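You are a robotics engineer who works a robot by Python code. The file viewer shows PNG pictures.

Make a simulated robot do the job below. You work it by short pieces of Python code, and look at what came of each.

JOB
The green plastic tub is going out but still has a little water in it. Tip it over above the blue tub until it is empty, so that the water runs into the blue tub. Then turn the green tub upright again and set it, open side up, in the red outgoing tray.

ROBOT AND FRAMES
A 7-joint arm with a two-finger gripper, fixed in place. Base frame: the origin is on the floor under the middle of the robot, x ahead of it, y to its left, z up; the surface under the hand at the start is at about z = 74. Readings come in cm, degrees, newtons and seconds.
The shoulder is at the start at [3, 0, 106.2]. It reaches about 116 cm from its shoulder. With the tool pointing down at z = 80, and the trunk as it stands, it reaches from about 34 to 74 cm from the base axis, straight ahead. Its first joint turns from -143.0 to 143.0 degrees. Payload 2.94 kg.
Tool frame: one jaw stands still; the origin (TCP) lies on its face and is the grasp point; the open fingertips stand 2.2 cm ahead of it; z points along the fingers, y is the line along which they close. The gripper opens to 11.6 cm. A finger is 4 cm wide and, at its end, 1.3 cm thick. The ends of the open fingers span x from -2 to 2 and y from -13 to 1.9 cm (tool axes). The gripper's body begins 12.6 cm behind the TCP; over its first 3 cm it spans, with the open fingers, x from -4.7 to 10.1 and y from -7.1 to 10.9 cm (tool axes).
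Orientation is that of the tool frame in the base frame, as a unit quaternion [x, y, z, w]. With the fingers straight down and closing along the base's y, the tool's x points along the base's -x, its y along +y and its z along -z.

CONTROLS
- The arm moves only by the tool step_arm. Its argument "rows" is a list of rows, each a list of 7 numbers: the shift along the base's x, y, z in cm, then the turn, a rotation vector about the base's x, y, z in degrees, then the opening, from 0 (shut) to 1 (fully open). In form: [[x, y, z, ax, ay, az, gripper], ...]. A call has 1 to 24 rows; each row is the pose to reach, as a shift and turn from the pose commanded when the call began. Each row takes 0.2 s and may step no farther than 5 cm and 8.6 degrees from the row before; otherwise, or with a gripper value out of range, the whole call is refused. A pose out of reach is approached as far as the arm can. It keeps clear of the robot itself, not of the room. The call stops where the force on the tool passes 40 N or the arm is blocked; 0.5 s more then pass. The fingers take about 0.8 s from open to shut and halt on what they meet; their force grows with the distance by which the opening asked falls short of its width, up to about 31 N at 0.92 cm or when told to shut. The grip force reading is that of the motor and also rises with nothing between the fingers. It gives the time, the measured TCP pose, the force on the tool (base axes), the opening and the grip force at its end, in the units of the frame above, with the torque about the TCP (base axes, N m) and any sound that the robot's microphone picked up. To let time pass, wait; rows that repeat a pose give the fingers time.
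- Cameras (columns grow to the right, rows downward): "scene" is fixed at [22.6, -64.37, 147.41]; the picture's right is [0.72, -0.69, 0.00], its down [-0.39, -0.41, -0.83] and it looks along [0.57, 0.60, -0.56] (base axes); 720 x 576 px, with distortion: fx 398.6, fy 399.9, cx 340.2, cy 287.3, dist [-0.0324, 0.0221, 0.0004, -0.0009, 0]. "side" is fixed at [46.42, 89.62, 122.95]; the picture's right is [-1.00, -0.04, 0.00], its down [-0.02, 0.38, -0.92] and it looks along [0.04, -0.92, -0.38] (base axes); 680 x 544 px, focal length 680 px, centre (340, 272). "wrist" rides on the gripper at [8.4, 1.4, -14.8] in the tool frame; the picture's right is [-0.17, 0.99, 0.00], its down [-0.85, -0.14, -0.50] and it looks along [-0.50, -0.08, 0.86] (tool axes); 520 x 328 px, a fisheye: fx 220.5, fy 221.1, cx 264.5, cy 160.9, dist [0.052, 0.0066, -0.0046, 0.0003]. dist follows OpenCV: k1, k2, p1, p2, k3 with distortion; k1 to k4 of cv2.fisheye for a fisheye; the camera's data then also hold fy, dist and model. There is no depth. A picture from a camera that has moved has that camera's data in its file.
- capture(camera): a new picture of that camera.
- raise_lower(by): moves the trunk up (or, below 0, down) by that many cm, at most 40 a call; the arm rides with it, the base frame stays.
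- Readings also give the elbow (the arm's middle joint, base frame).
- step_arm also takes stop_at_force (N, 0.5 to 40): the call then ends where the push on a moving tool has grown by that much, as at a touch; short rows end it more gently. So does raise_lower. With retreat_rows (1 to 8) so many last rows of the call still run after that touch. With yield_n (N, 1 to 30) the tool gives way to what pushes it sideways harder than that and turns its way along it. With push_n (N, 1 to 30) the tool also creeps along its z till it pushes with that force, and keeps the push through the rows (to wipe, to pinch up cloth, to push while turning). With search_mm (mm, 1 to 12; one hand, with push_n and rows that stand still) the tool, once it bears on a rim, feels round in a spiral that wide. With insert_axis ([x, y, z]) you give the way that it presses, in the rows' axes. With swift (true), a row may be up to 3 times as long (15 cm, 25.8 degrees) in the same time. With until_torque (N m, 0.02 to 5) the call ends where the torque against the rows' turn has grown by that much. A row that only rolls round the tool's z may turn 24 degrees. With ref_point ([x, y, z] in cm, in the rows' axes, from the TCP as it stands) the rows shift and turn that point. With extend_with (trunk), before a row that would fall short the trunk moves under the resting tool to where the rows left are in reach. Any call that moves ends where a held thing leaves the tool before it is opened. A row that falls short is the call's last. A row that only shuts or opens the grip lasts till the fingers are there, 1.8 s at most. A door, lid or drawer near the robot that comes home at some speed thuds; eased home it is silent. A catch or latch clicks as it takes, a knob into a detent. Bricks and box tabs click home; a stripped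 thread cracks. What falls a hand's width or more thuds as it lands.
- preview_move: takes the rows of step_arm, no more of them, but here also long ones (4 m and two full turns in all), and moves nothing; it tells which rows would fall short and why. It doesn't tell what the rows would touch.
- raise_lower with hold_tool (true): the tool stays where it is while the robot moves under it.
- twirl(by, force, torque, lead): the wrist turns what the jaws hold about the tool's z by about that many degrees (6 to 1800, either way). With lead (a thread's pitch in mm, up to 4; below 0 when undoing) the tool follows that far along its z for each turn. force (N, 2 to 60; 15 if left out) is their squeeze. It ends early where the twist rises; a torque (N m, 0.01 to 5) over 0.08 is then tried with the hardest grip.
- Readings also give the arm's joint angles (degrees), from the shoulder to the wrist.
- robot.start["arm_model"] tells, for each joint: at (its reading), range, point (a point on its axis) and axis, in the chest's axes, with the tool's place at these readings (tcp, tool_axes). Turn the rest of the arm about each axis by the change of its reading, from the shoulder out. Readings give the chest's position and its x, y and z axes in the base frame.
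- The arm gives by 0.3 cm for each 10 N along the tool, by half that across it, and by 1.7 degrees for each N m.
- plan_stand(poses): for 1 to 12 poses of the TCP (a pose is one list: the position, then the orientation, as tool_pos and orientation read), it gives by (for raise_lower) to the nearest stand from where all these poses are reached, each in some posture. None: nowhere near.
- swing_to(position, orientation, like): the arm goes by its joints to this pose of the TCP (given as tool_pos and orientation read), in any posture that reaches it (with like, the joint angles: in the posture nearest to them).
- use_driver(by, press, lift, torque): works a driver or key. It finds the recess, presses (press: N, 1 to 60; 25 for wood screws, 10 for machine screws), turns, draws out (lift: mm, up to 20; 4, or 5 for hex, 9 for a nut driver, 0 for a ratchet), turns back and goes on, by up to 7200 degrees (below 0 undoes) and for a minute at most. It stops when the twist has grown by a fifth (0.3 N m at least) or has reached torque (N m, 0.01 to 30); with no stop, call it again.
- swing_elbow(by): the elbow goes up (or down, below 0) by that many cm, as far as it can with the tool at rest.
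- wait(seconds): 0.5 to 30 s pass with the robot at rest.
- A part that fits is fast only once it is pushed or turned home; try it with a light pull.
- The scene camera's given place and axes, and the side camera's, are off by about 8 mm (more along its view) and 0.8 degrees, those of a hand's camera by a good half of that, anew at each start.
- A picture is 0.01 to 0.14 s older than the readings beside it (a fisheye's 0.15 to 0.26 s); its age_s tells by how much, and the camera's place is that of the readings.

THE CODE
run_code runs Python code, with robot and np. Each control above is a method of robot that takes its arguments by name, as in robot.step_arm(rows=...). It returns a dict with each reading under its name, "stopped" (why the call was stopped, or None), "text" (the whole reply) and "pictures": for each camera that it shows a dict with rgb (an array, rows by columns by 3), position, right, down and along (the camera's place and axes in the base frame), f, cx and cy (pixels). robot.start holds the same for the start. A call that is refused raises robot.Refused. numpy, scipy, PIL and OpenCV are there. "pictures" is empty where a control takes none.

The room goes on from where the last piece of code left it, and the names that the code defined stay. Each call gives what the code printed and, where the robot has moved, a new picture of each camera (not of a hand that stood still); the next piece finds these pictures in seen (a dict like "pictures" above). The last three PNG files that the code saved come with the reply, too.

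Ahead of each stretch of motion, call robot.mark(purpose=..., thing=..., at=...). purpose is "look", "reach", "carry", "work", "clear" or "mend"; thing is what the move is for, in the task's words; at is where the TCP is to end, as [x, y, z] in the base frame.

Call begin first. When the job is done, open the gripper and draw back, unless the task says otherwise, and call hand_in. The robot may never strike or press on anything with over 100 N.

Request:
begin()

```text
The code runs in /workdir/runs/start0.
clock: 0.0
tool_pos: [64.68, -0.66, 108.69]
orientation: [0.0, 1.0, 0.0, -0.001]
contact_force: [0.4, -0.4, -0.4]
wrist_torque: [0.03, 0.0, 0.0]
width: 11.63
gripper_force: 0.0
joint angles: [-0.9, 16.0, 1.1, 12.2, -1.5, 27.6, -0.6]
elbow: [42.92, -0.27, 146.52]
trunk travel left (down, up): [-24.0, 25.0]
chest position: [0.34, 0.02, 114.48]
chest axes: [[1.0, 0.0004, -0.0022], [-0.0004, 1.0, 0.0], [0.0022, 0.0, 1.0]]
at 0 s; pictures: scene, wrist, side
```

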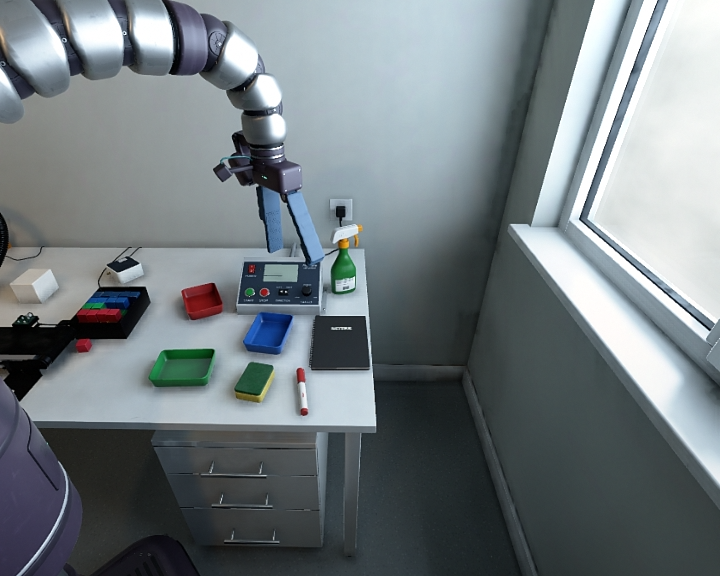

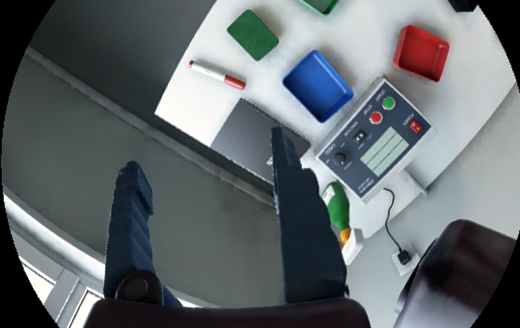

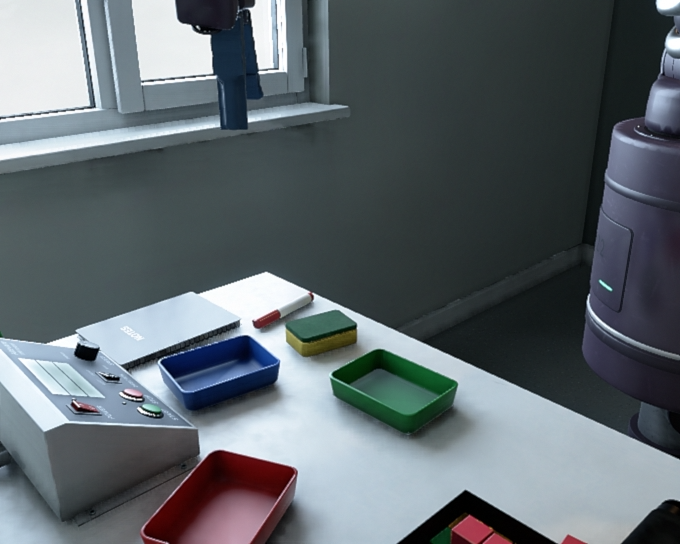

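```python
import cv2, PIL.Image as I
S=robot.start
print(S.keys())
P=S['pictures']
for k,v in P.items():
    print(k,{a:b for a,b in v.items() if a!='rgb'})
    I.fromarray(v['rgb']).save(f'{k}0.png')
def crop(pic,box,s,name):
    im=I.fromarray(pic['rgb']).crop(box); im=im.resize((im.width*s,im.height*s),I.BICUBIC); im.save(name)
crop(P['scene'],(130,260,330,420),6,'a.png')
crop(P['side'],(130,310,480,544),4,'b.png')
crop(P['wrist'],(220,0,470,140),5,'c.png')
print(S['arm_model'])
```

```text
dict_keys(['stopped', 'text', 'clock', 'tool_pos', 'orientation', 'contact_force', 'wrist_torque', 'width', 'gripper_force', 'joint angles', 'elbow', 'trunk travel left (down, up)', 'chest position', 'chest axes', 'pictures', 'arm_model'])
scene {'position': array([ 22.6 , -64.37, 147.41]), 'right': array([ 0.724 , -0.6898,  0.    ]), 'down': array([-0.3859, -0.405 , -0.8289]), 'along': array([ 0.5718,  0.6001, -0.5594]), 'f': 398.6, 'cx': 340.2, 'cy': 287.3, 'fy': 399.9, 'dist': array([-0.0324,  0.0221,  0.0004, -0.0009,  0.    ]), 'model': 'radial', 'age_s': 0.014}
wrist {'position': array([ 56.48,   0.7 , 123.36]), 'right': array([0.1649, 0.9863, 0.0011]), 'down': array([ 0.8538, -0.1433,  0.5005]), 'along': array([ 0.4938, -0.0815, -0.8657]), 'f': 220.5, 'cx': 264.5, 'cy': 160.9, 'fy': 221.1, 'dist': array([ 0.052 ,  0.0066, -0.0046,  0.0003]), 'model': 'fisheye', 'age_s': 0.161}
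side {'position': array([ 46.42,  89.62, 122.95]), 'right': array([-0.999 , -0.0446,  0.    ]), 'down': array([-0.0171,  0.3836, -0.9233]), 'along': array([ 0.0412, -0.9224, -0.384 ]), 'f': 679.5, 'cx': 340.0, 'cy': 272.0, 'age_s': 0.038}
{'at': [-0.88, 16.03, 1.1, 12.23, -1.49, 27.64, -0.6], 'range': [[-141.0, 141.0], [-24.0, 37.0], [-36.0, 36.0], [-17.0, 37.0], [-164.0, 164.0], [-39.0, 39.0], [-172.0, 172.0]], 'point': [[2.77, 0.0, -8.4], [8.23, 0.09, 12.45], [18.35, 0.12, 21.58], [42.62, -0.48, 32.22], [49.39, -0.55, 31.4], [64.23, -0.7, 20.77], [64.25, -0.7, 14.77]], 'axis': [[0.0022, 0.0, -1.0], [-0.0463, 2.9996, -0.0002], [1.3391, 0.0206, -1.4854], [0.0526, 3.9983, 0.1028], [0.9927, -0.01, -0.1201], [0.0301, 2.9998, -0.0003], [0.003, -0.0001, -1.0]], 'slides': [False, False, False, False, False, False, False], 'tcp': [64.31, -0.7, -5.53], 'tool_axes': [[-1.0, -0.0005, -0.003], [-0.0005, 1.0, -0.0001], [0.003, -0.0001, -1.0]]}
at 0 s; pictures: a.png, b.png, c.png
```

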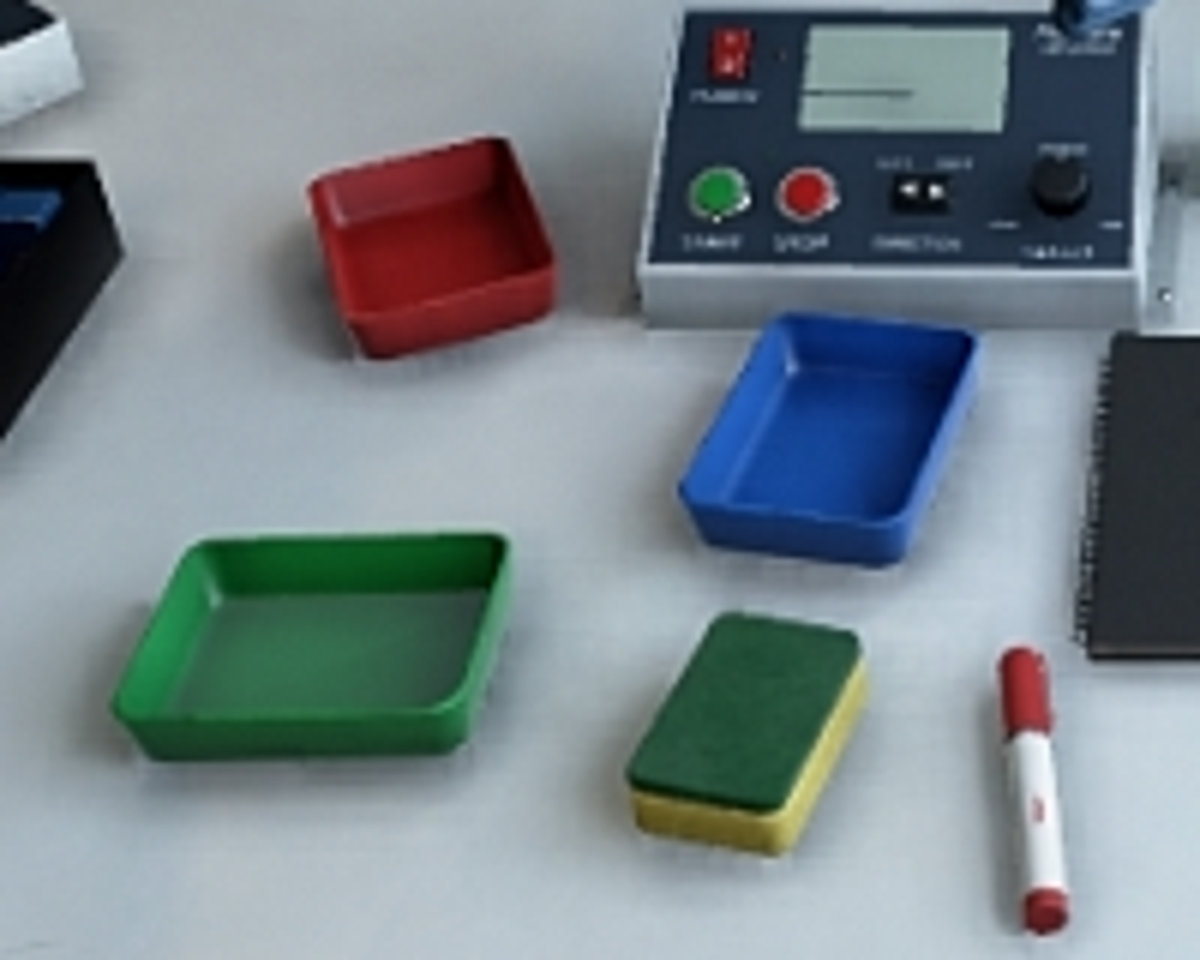

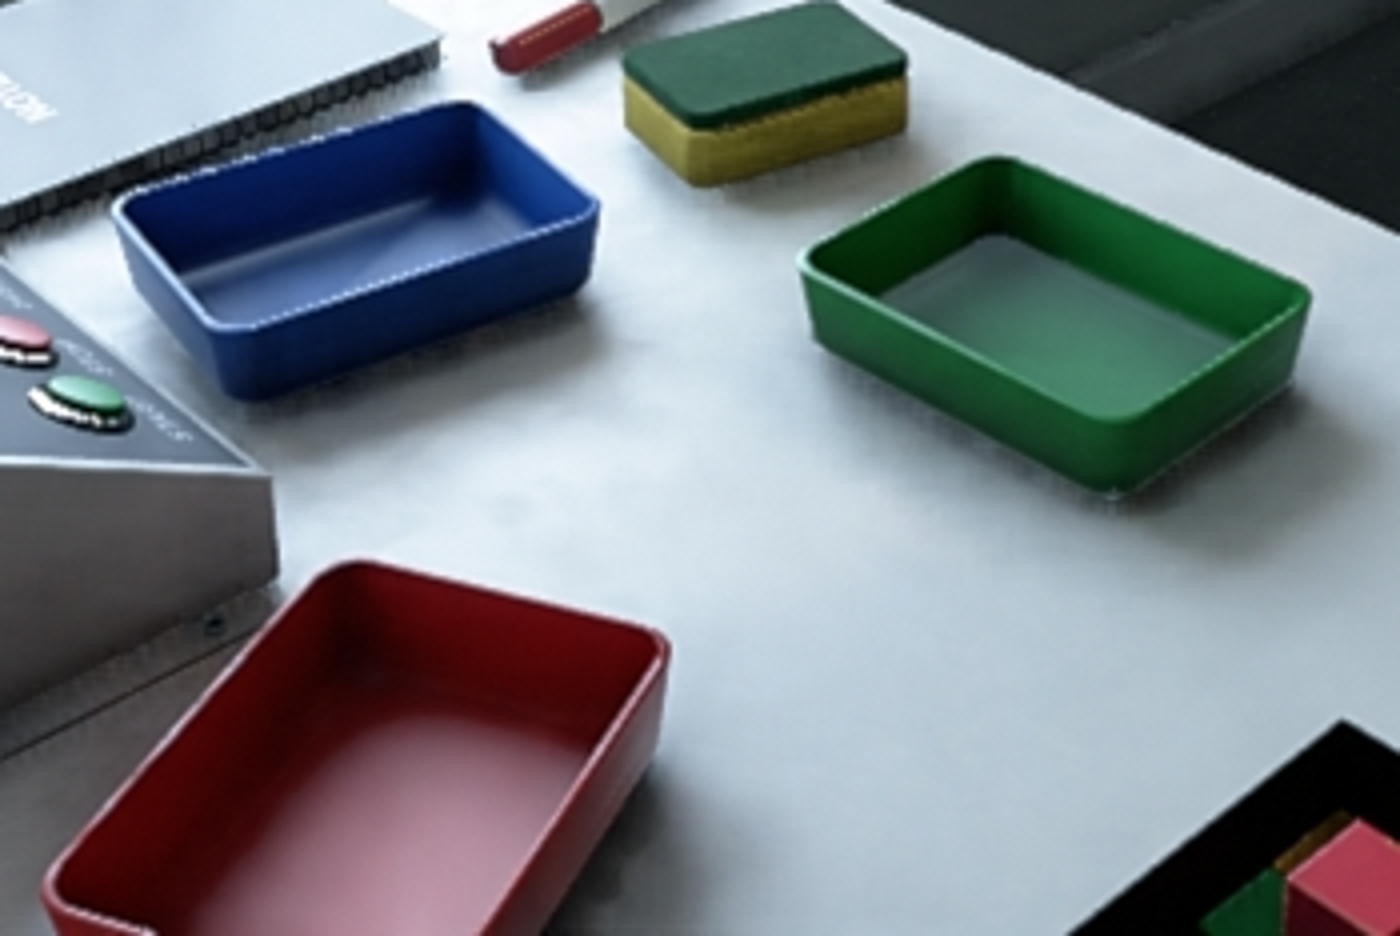

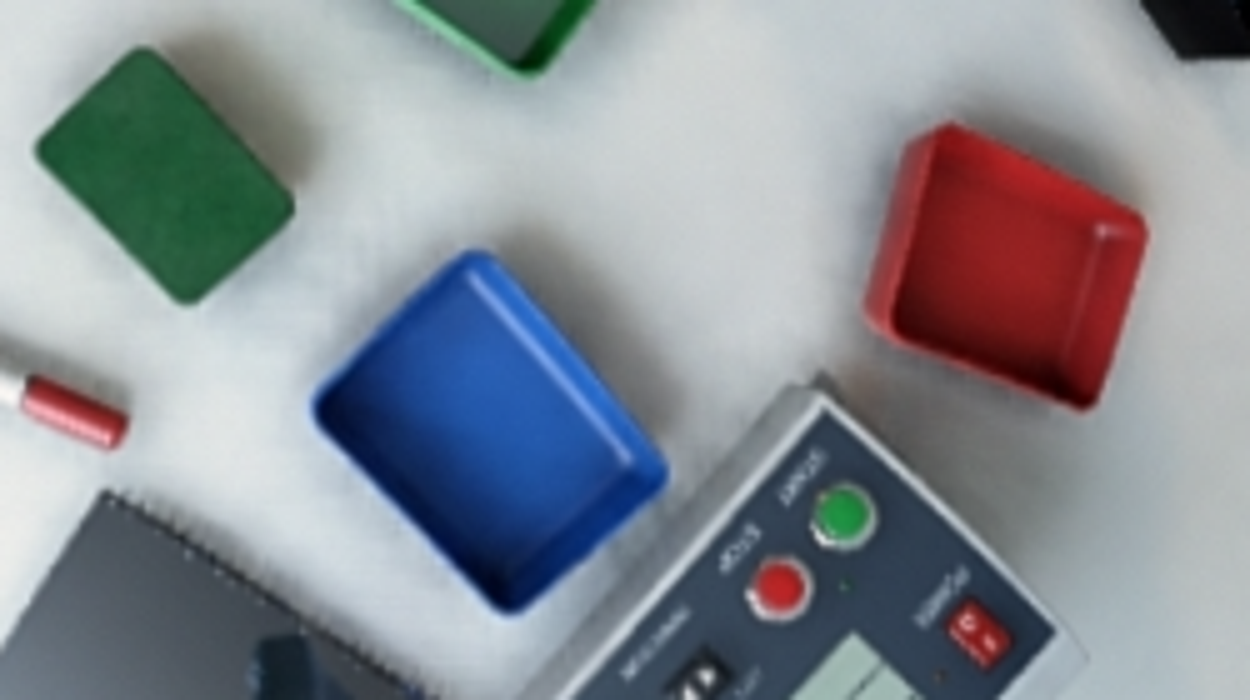

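```python
def ray(p,u,v):
    K=np.array([[p['f'],0,p['cx']],[0,p.get('fy',p['f']),p['cy']],[0,0,1]],float)
    pt=np.array([[[u,v]]],float)
    if p.get('model')=='fisheye': n=cv2.fisheye.undistortPoints(pt,K,np.array(p['dist'],float))[0,0]
    elif 'dist' in p: n=cv2.undistortPoints(pt,K,np.array(p['dist'],float))[0,0]
    else: n=np.array([(u-p['cx'])/p['f'],(v-p['cy'])/p['f']])
    d=n[0]*np.array(p['right'])+n[1]*np.array(p['down'])+np.array(p['along'])
    return np.array(p['position'],float),d/np.linalg.norm(d)
def proj(p,X):
    X=np.atleast_2d(np.array(X,float))
    K=np.array([[p['f'],0,p['cx']],[0,p.get('fy',p['f']),p['cy']],[0,0,1]],float)
    Rm=np.array([p['right'],p['down'],p['along']]); C=(X-p['position'])@Rm.T
    if p.get('model')=='fisheye': return cv2.fisheye.projectPoints(C[None],np.zeros(3),np.zeros(3),K,np.array(p['dist'],float))[0][0]
    return cv2.projectPoints(C,np.zeros(3),np.zeros(3),K,np.array(p.get('dist',np.zeros(5)),float))[0][:,0]
def onz(p,u,v,z):
    o,d=ray(p,u,v); return o+d*(z-o[2])/d[2]
def tri(obs):
    A=np.zeros((3,3));b=np.zeros(3);rs=[]
    for p,u,v in obs:
        o,d=ray(p,u,v);M=np.eye(3)-np.outer(d,d);A+=M;b+=M@o;rs.append((M,o))
    X=np.linalg.solve(A,b);return X,[round(float(np.linalg.norm(M@(X-o))),2) for M,o in rs]
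sc=lambda u,v:(P['scene'],130+u/6-.5,260+v/6-.5)
sd=lambda u,v:(P['side'],130+u/4-.5,310+v/4-.5)
wr=lambda u,v:(P['wrist'],220+u/5-.5,v/5-.5)
np.set_printoptions(precision=2,suppress=True)
print('green')
for o in [[sc(508,538),sd(800,262),wr(528,76)],[sc(460,710),sd(998,157)],[sc(115,712),sd(1310,292)],[sc(196,542),sd(1110,421)]]: print(tri(o))
print('blue')
for o in [[sc(682,495),sd(598,203),wr(474,250)],[sc(900,525),sd(462,102),wr(312,410)],[sc(977,337),sd(115,205),wr(510,615)],[sc(782,315),sd(232,330),wr(668,475)]]: print(tri(o))
print('red')
for o in [[sc(352,318),sd(668,636),wr(945,124)],[sc(553,262),sd(350,562),wr(888,335)],[sc(505,138),sd(45,890),wr(1090,408)],[sc(310,185),wr(1146,222)]]: print(tri(o))
print('table corner',tri([(P['scene'],376,427),(P['side'],267,272),(P['wrist'],154,114)]))
print('sponge')
for o in [[sc(628,780),sd(907,60),wr(143,46)],[sc(780,808),sd(830,2),wr(35,150)],[sc(860,638),sd(623,58),wr(188,304)],[sc(722,614),sd(697,120),wr(294,205)]]: print(tri(o))
print('console',tri([sc(640,268),sd(270,473),wr(815,388)]))
```

```text
green
(array([51.7 , 13.51, 76.65]), [0.08, 0.52, 0.54])
(array([45.  ,  5.78, 76.59]), [0.3, 0.3])
(array([35.04, 14.81, 76.91]), [0.14, 0.14])
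(array([41.61, 22.16, 76.88]), [0.04, 0.04])
blue
(array([58.58, 10.4 , 76.92]), [0.11, 0.42, 0.51])
(array([64.51,  2.78, 76.54]), [0.21, 0.41, 0.44])
(array([74.93, 10.61, 76.68]), [0.1, 0.39, 0.38])
(array([69.07, 18.27, 76.83]), [0.05, 0.49, 0.5])
red
(array([53.96, 32.53, 76.86]), [0.18, 0.46, 0.6])
(array([63.2 , 29.49, 76.85]), [0.13, 0.72, 0.75])
(array([67.32, 41.79, 76.73]), [0.16, 0.34, 0.5])
(array([58.45, 46.97, 75.02]), [0.32, 0.32])
table corner (array([ 66.43, -29.63,  73.01]), [0.13, 0.7, 0.64])
sponge
(array([48.49, -1.47, 76.28]), [0.17, 0.5, 0.56])
(array([51.79, -6.56, 76.2 ]), [0.25, 0.64, 0.56])
(array([59.27, -1.5 , 76.3 ]), [0.16, 0.51, 0.45])
(array([55.94,  3.45, 76.4 ]), [0.07, 0.45, 0.44])
console (array([65.88, 25.76, 77.  ]), [0.18, 0.34, 0.31])
at 0 s; pictures: none, as the robot has not moved
```

```python
crop(P['scene'],(0,200,400,450),4,'a.png')
crop(P['side'],(320,335,470,445),10,'b.png')
crop(P['side'],(130,435,310,544),8,'c.png')
```

```text
at 0 s; pictures: a.png, b.png, c.png
```

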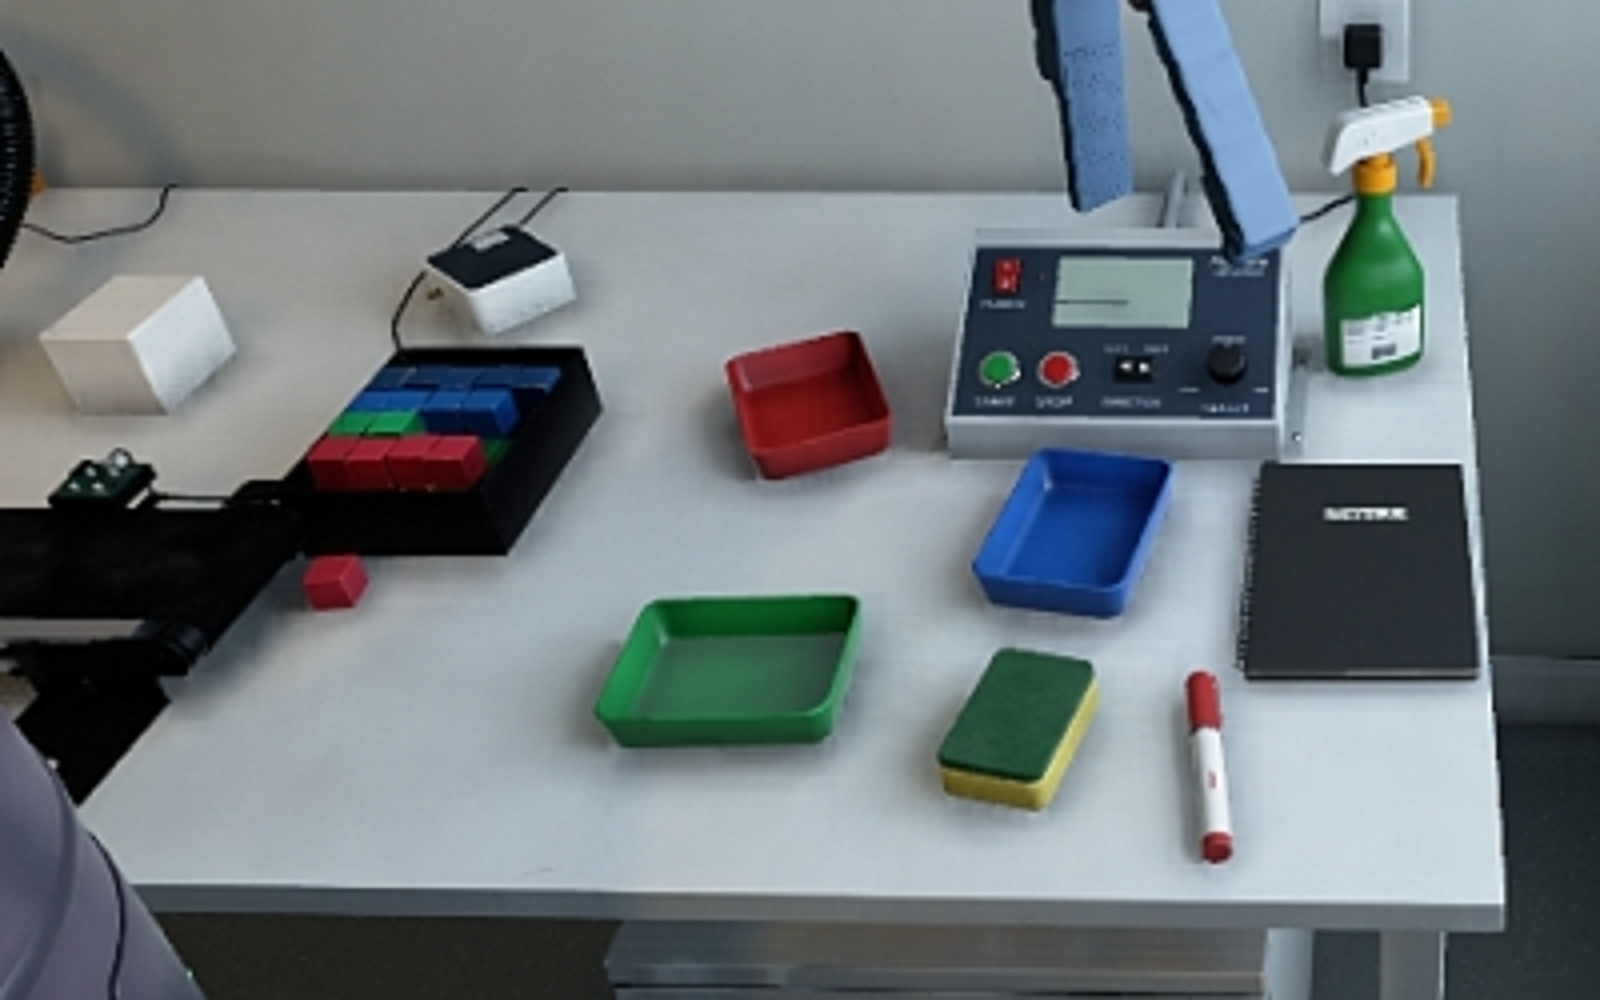

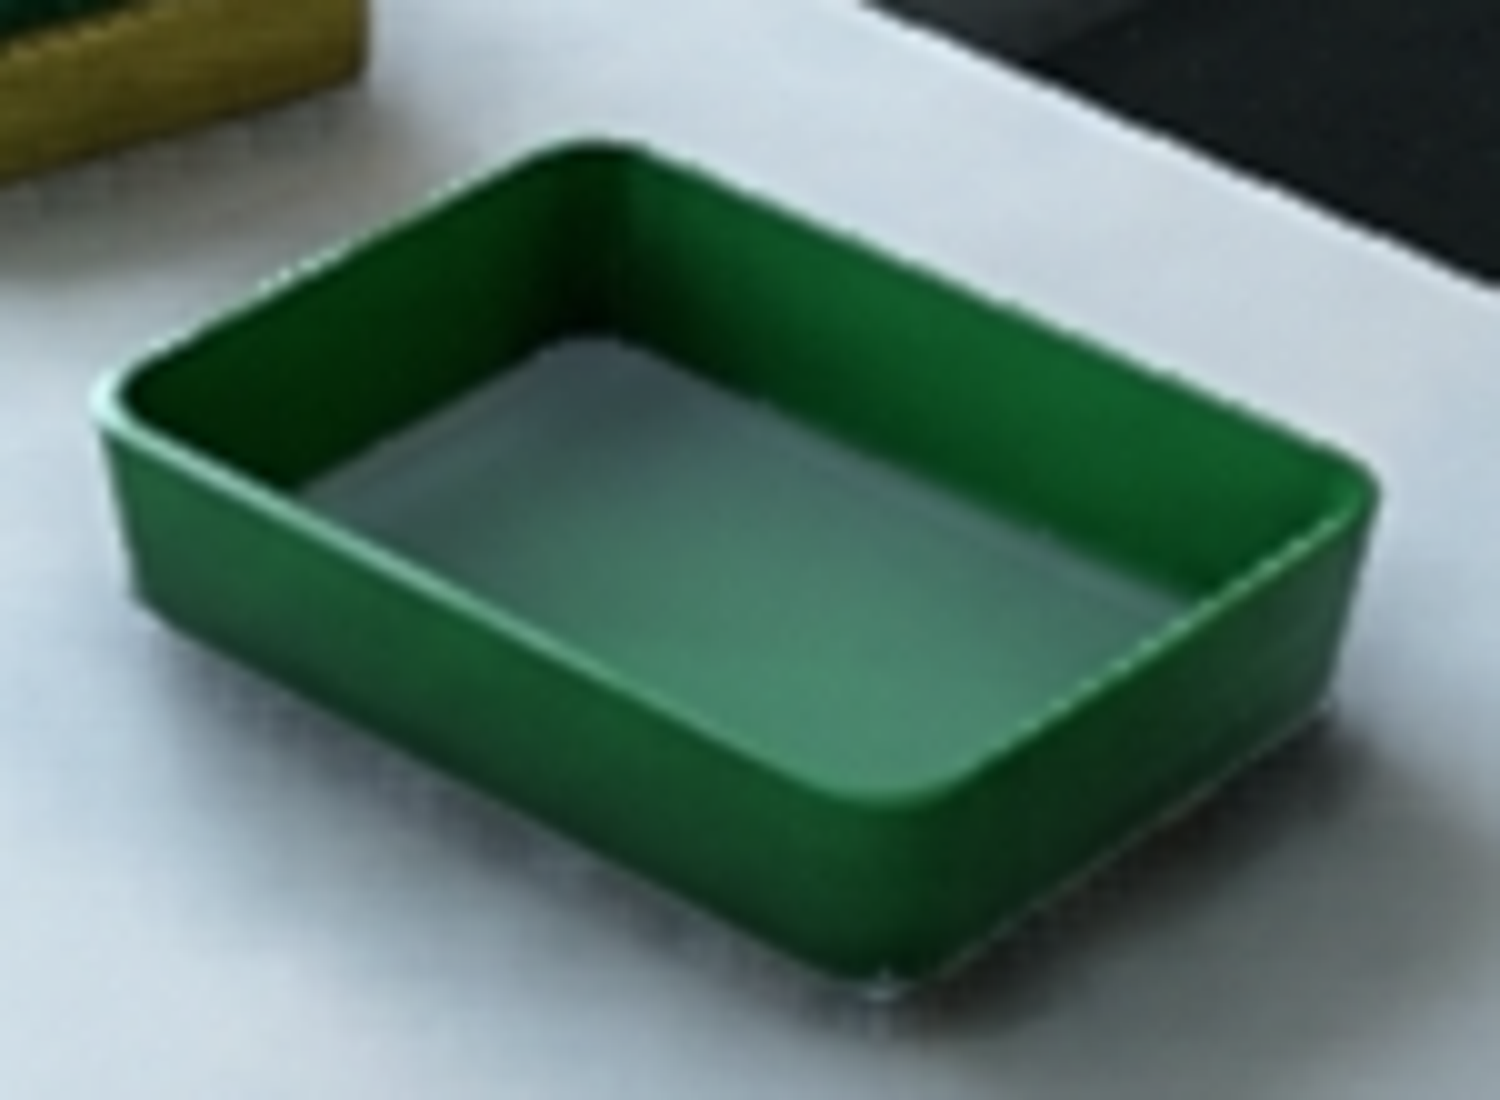

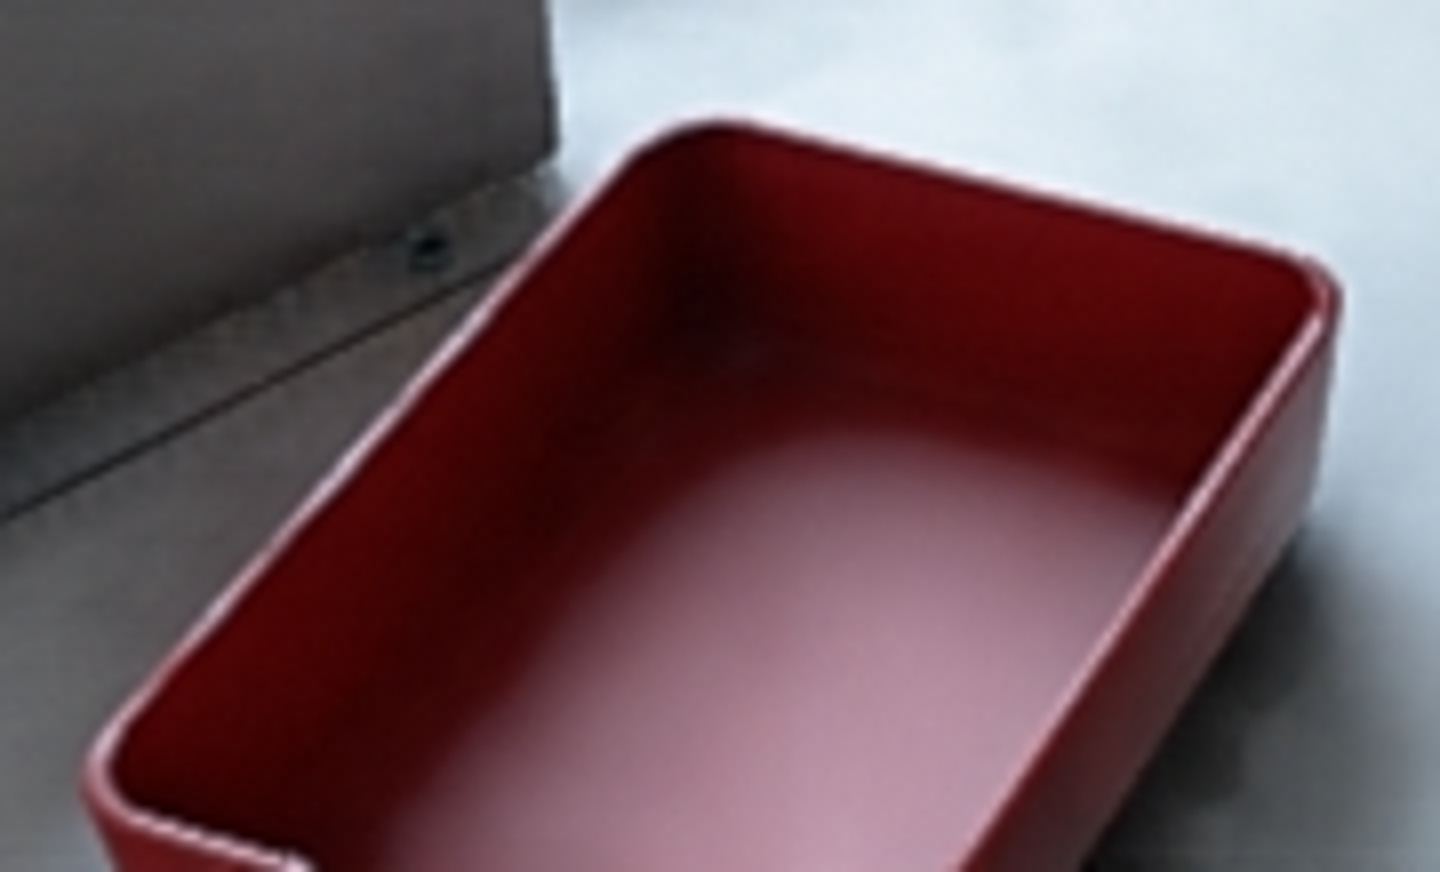

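```python
from scipy.spatial.transform import Rotation as Rot
from scipy.optimize import least_squares
from scipy.spatial import ConvexHull
from scipy.ndimage import map_coordinates, gaussian_filter
def rrect(L,W,r,n=6,m=6):
    pts=[]
    cs=[(L/2-r,W/2-r,0),(-L/2+r,W/2-r,90),(-L/2+r,-W/2+r,180),(L/2-r,-W/2+r,270)]
    arcs=[np.array([[cx+r*np.cos(np.radians(a0+t)),cy+r*np.sin(np.radians(a0+t))] for t in np.linspace(0,90,n)]) for cx,cy,a0 in cs]
    for i in range(4):
        pts+=list(arcs[i]); a=arcs[i][-1]; b=arcs[(i+1)%4][0]
        pts+=[a+(b-a)*t for t in np.linspace(0,1,m+2)[1:-1]]
    return np.array(pts)
def tubpts(t,z0):
    x,y,a,L,W,H,tp,r=t
    c,s=np.cos(np.radians(a)),np.sin(np.radians(a));M=np.array([[c,-s],[s,c]])
    top=rrect(L,W,r)@M.T+[x,y];bot=rrect(L-2*tp,W-2*tp,max(r-tp*0.5,.2))@M.T+[x,y]
    return np.c_[top,np.full(len(top),z0+H)],np.c_[bot,np.full(len(bot),z0+0.1)]
def adj(p,d):
    q=dict(p);Rr=Rot.from_rotvec(np.radians(d[3:6])).as_matrix()
    q['position']=np.array(p['position'])+d[:3]
    for k in('right','down','along'):q[k]=Rr@np.array(p[k])
    return q
def nrm(p,X):
    C=(X-p['position'])@np.array([p['right'],p['down'],p['along']]).T;return C[:,:2]/C[:,2:]
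def sil(p,t,z0):
    X=np.vstack(tubpts(t,z0));h=ConvexHull(nrm(p,X)).vertices;return X[h]
def draw(p,polys,box,s,name=None):
    im=I.fromarray(p['rgb']).crop(box); im=np.array(im.resize((im.width*s,im.height*s),I.BICUBIC))
    for X in polys:
        uv=(proj(p,X)+.5-np.array(box[:2]))*s-.5
        cv2.polylines(im,[np.round(uv*16).astype(np.int32)],True,(255,255,0),1,cv2.LINE_AA,4)
    if name:I.fromarray(im).save(name)
    return im
def edges(p,t,z0,w=3.0,step=2.5):
    X=sil(p,t,z0);out=[];im=p['rgb'].astype(float);Hh,Ww=im.shape[:2];cen=proj(p,X.mean(0))[0]
    for a,b in zip(X,np.roll(X,-1,0)):
        ua,ub=proj(p,[a,b]);n=max(1,int(np.linalg.norm(ub-ua)/step))
        for f in (np.arange(n)+.5)/n:
            u0,u1=proj(p,[a+(b-a)*f,a+(b-a)*(f+.01)]);d=(u1-u0)/np.linalg.norm(u1-u0);nn=np.array([d[1],-d[0]])
            if nn@(u0-cen)<0:nn=-nn
            s=np.arange(-w-1,w+1.01,.1);pp=u0+s[:,None]*nn
            if pp.min()<0 or pp[:,0].max()>Ww-1 or pp[:,1].max()>Hh-1:continue
            pr=np.stack([map_coordinates(im[...,c],[pp[:,1],pp[:,0]],order=1) for c in range(3)],1)
            g=np.linalg.norm(gaussian_filter(pr,(6,0),order=(1,0),mode='nearest'),axis=1);i=10+np.argmax(g[10:-10])
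            if 10<i<len(s)-11 and g[i]>1.0: out.append(pp[i])
    return np.array(out)
def undist(p,uv):
    K=np.array([[p['f'],0,p['cx']],[0,p.get('fy',p['f']),p['cy']],[0,0,1]],float)
    if p.get('model')=='fisheye': return cv2.fisheye.undistortPoints(uv[None].astype(float),K,np.array(p['dist'],float))[0]
    return cv2.undistortPoints(uv[:,None].astype(float),K,np.array(p.get('dist',np.zeros(5)),float))[:,0]
def silres(p,t,z0,n):
    h=ConvexHull(nrm(p,np.vstack(tubpts(t,z0)))).equations
    r=(n@h[:,:2].T+h[:,2]).max(1)*p['f']
    if p.get('model')=='fisheye': r=r/(1+(n**2).sum(1))**.75
    return r
T={'g':[43.34,14.06,-41.4,14.2,10.6,3.4,.45,1.2],'b':[66.77,10.5,37,13.9,10.4,3.4,.45,1.2],'r':[60.65,37.15,71.6,13.9,10.4,3.4,.45,1.2]}
z0=73.4;D={k:np.zeros(6) for k in P}
ties=[[('scene',376,427),('side',267,272),('wrist',154,114)],[('scene',)+sc(640,268)[1:],('side',)+sd(270,473)[1:],('wrist',)+wr(815,388)[1:]],
 [('scene',)+sc(715,190)[1:],('side',)+sd(86,394)[1:],('wrist',)+wr(843,514)[1:]],[('scene',)+sc(803,190)[1:],('side',)+sd(15,332)[1:],('wrist',)+wr(779,587)[1:]]]
cams=['scene','side','wrist'];sig={'scene':[.5]*3+[.5]*3,'side':[.5]*3+[.5]*3,'wrist':[.28]*3+[.28]*3}
def unpack(x):
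    return {k:x[i*8:i*8+8] for i,k in enumerate('gbr')},x[24],{c:x[25+i*6:31+i*6] for i,c in enumerate(cams)}
x=np.r_[T['g'],T['b'],T['r'],z0,np.zeros(18)]
for it,w in enumerate([5,3,2,1.5]):
    T,z0,D=unpack(x)
    E={(c,k):undist(P[c],edges(adj(P[c],D[c]),T[k],z0,w)) for c in cams for k in 'gbr'}
    def res(x):
        T,z0,D=unpack(x);Q={c:adj(P[c],D[c]) for c in cams}
        r=[silres(Q[c],T[k],z0,E[c,k])/.6 for c,k in E]
        r+=[D[c]/sig[c] for c in cams]
        for t in ties:
            X,_=tri([(Q[c],u,v) for c,u,v in t]); r+=[(proj(Q[c],X)[0]-[u,v])/.7 for c,u,v in t]
        return np.concatenate(r)
    o=least_squares(res,x,loss='soft_l1',max_nfev=30);x=o.x
    print(it,o.cost,len(o.fun))
T,z0,D=unpack(x);print(T,z0,D)
pl=[a for k in T for a in tubpts(T[k],z0)]
draw(adj(P['scene'],D['scene']),pl,(130,260,330,420),6,'a.png');draw(adj(P['side'],D['side']),pl,(130,310,480,544),4,'b.png');draw(adj(P['wrist'],D['wrist']),pl,(220,0,470,140),5,'c.png');
```

```text
0 274.3015393443797 764
1 189.24372920891685 814
2 143.48120377117752 795
3 82.7502836302528 777
{'g': array([ 43.63,  14.46, -41.88,  13.76,  10.38,   3.1 ,   0.51,   0.98]), 'b': array([66.88, 10.65, 37.09, 13.76, 10.24,  3.08,  0.46,  0.97]), 'r': array([60.75, 37.48, 71.78, 13.87, 10.3 ,  3.01,  0.4 ,  1.19])} 73.58875349416141 {'scene': array([ 0.5 ,  0.19, -0.07,  0.08,  0.24, -0.12]), 'side': array([ 0.49,  0.39, -0.92, -0.5 , -0.43, -0.19]), 'wrist': array([-0.36, -0.18,  0.19,  0.01, -0.06,  0.25])}
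at 0 s; pictures: a.png, b.png, c.png
```

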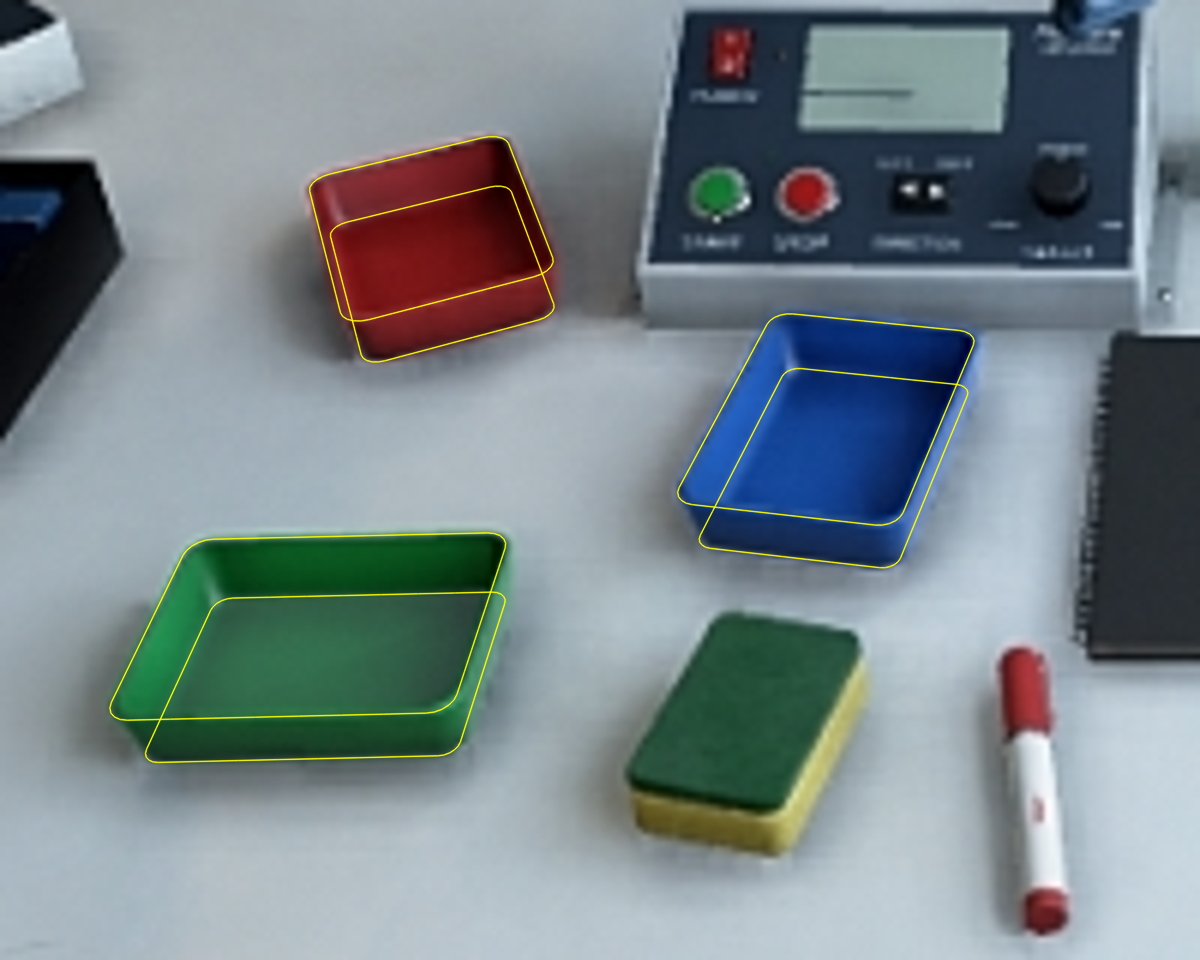

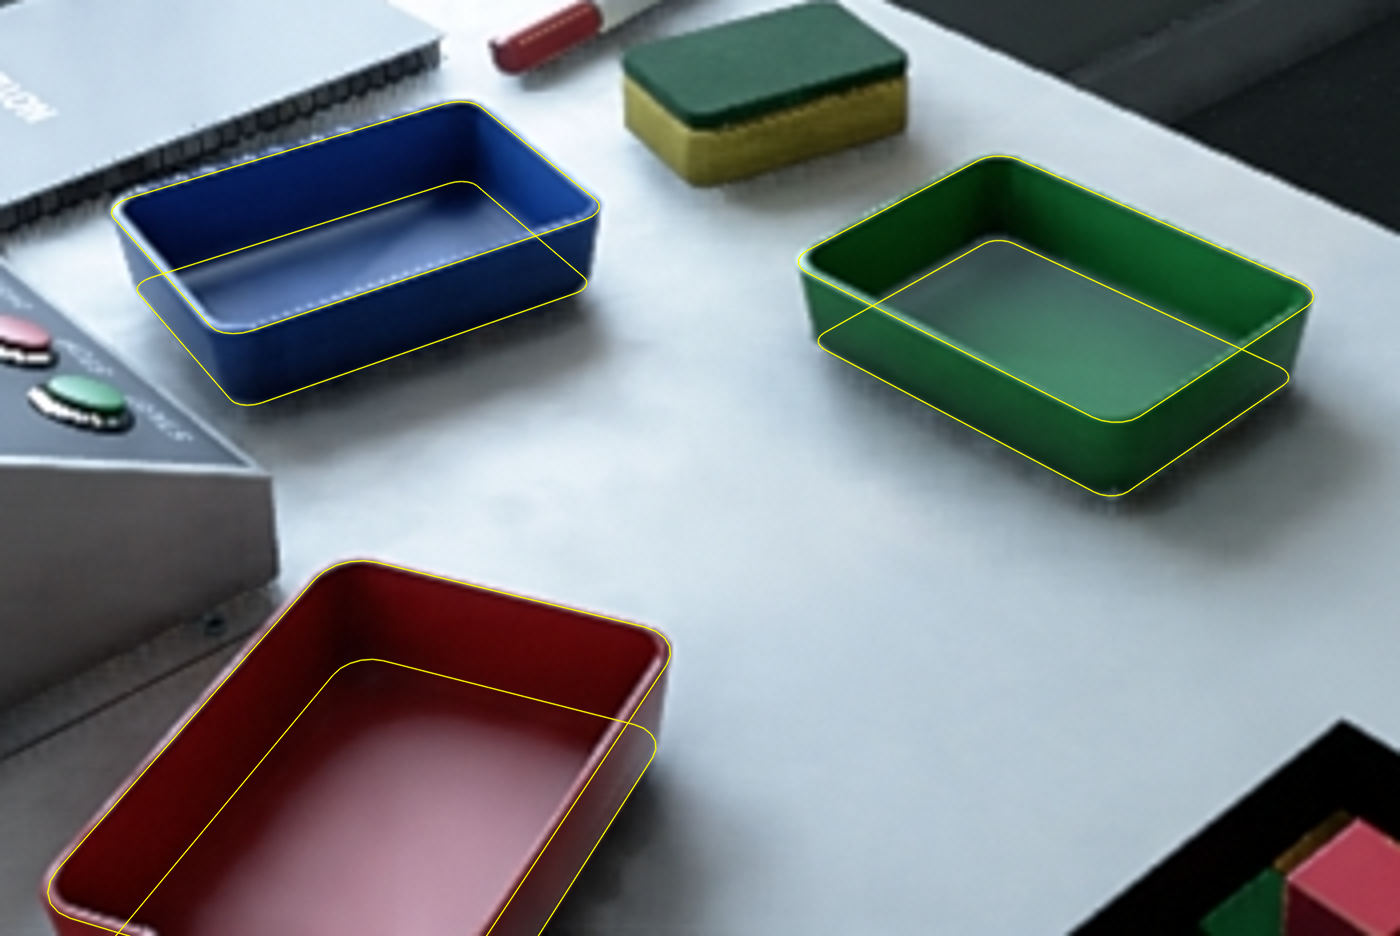

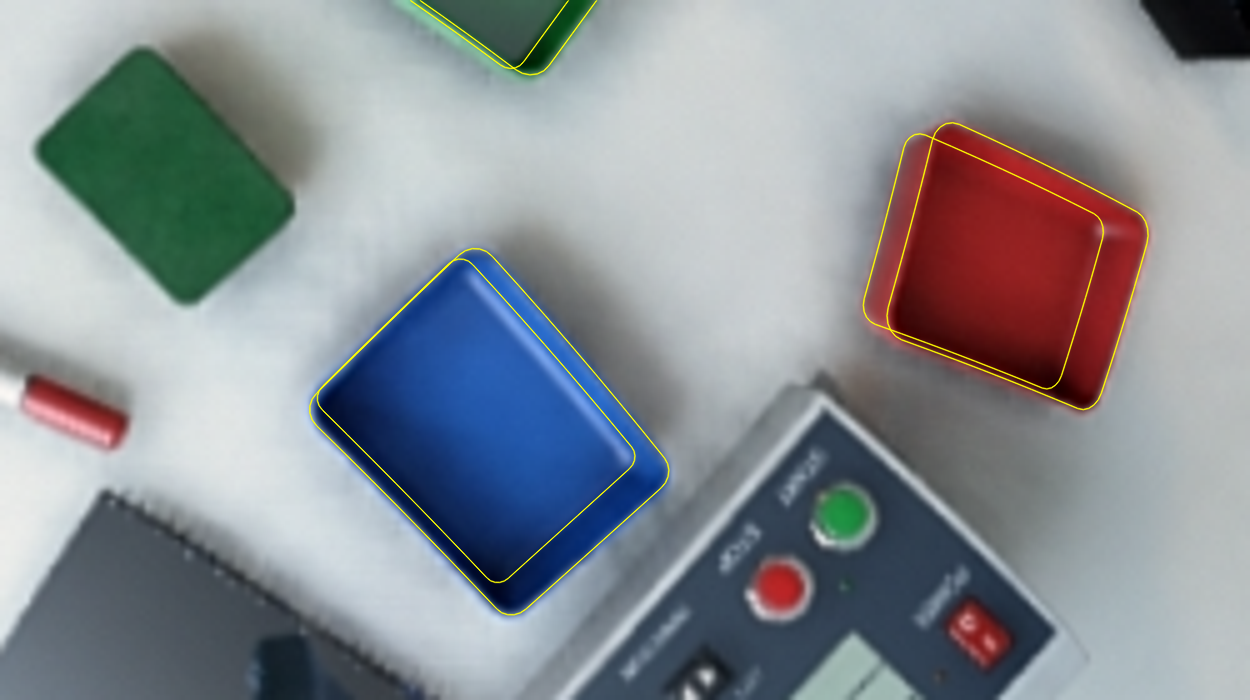

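```python
Q={c:adj(P[c],D[c]) for c in cams}
def toolpolys(pos,q):
    Rm=Rot.from_quat(q).as_matrix()
    ps=[[[-2,0,2.2],[2,0,2.2],[2,0,-12.6],[-2,0,-12.6]],[[-2,-13,2.2],[2,-13,2.2],[2,1.9,2.2],[-2,1.9,2.2]],[[-2,0,0],[2,0,0]]]
    return [np.array(a)@Rm.T+pos for a in ps]
tp=toolpolys(np.array(S['tool_pos']),S['orientation'])
draw(Q['scene'],tp,(200,120,350,280),7,'a.png');draw(Q['side'],tp,(160,0,300,150),7,'b.png')
w=dict(P['wrist']);w['rgb']=(255*(w['rgb']/255.)**.55).astype(np.uint8)
draw(w,tp,(80,100,380,328),5,'c.png');
```

```text
at 0 s; pictures: a.png, b.png, c.png
```

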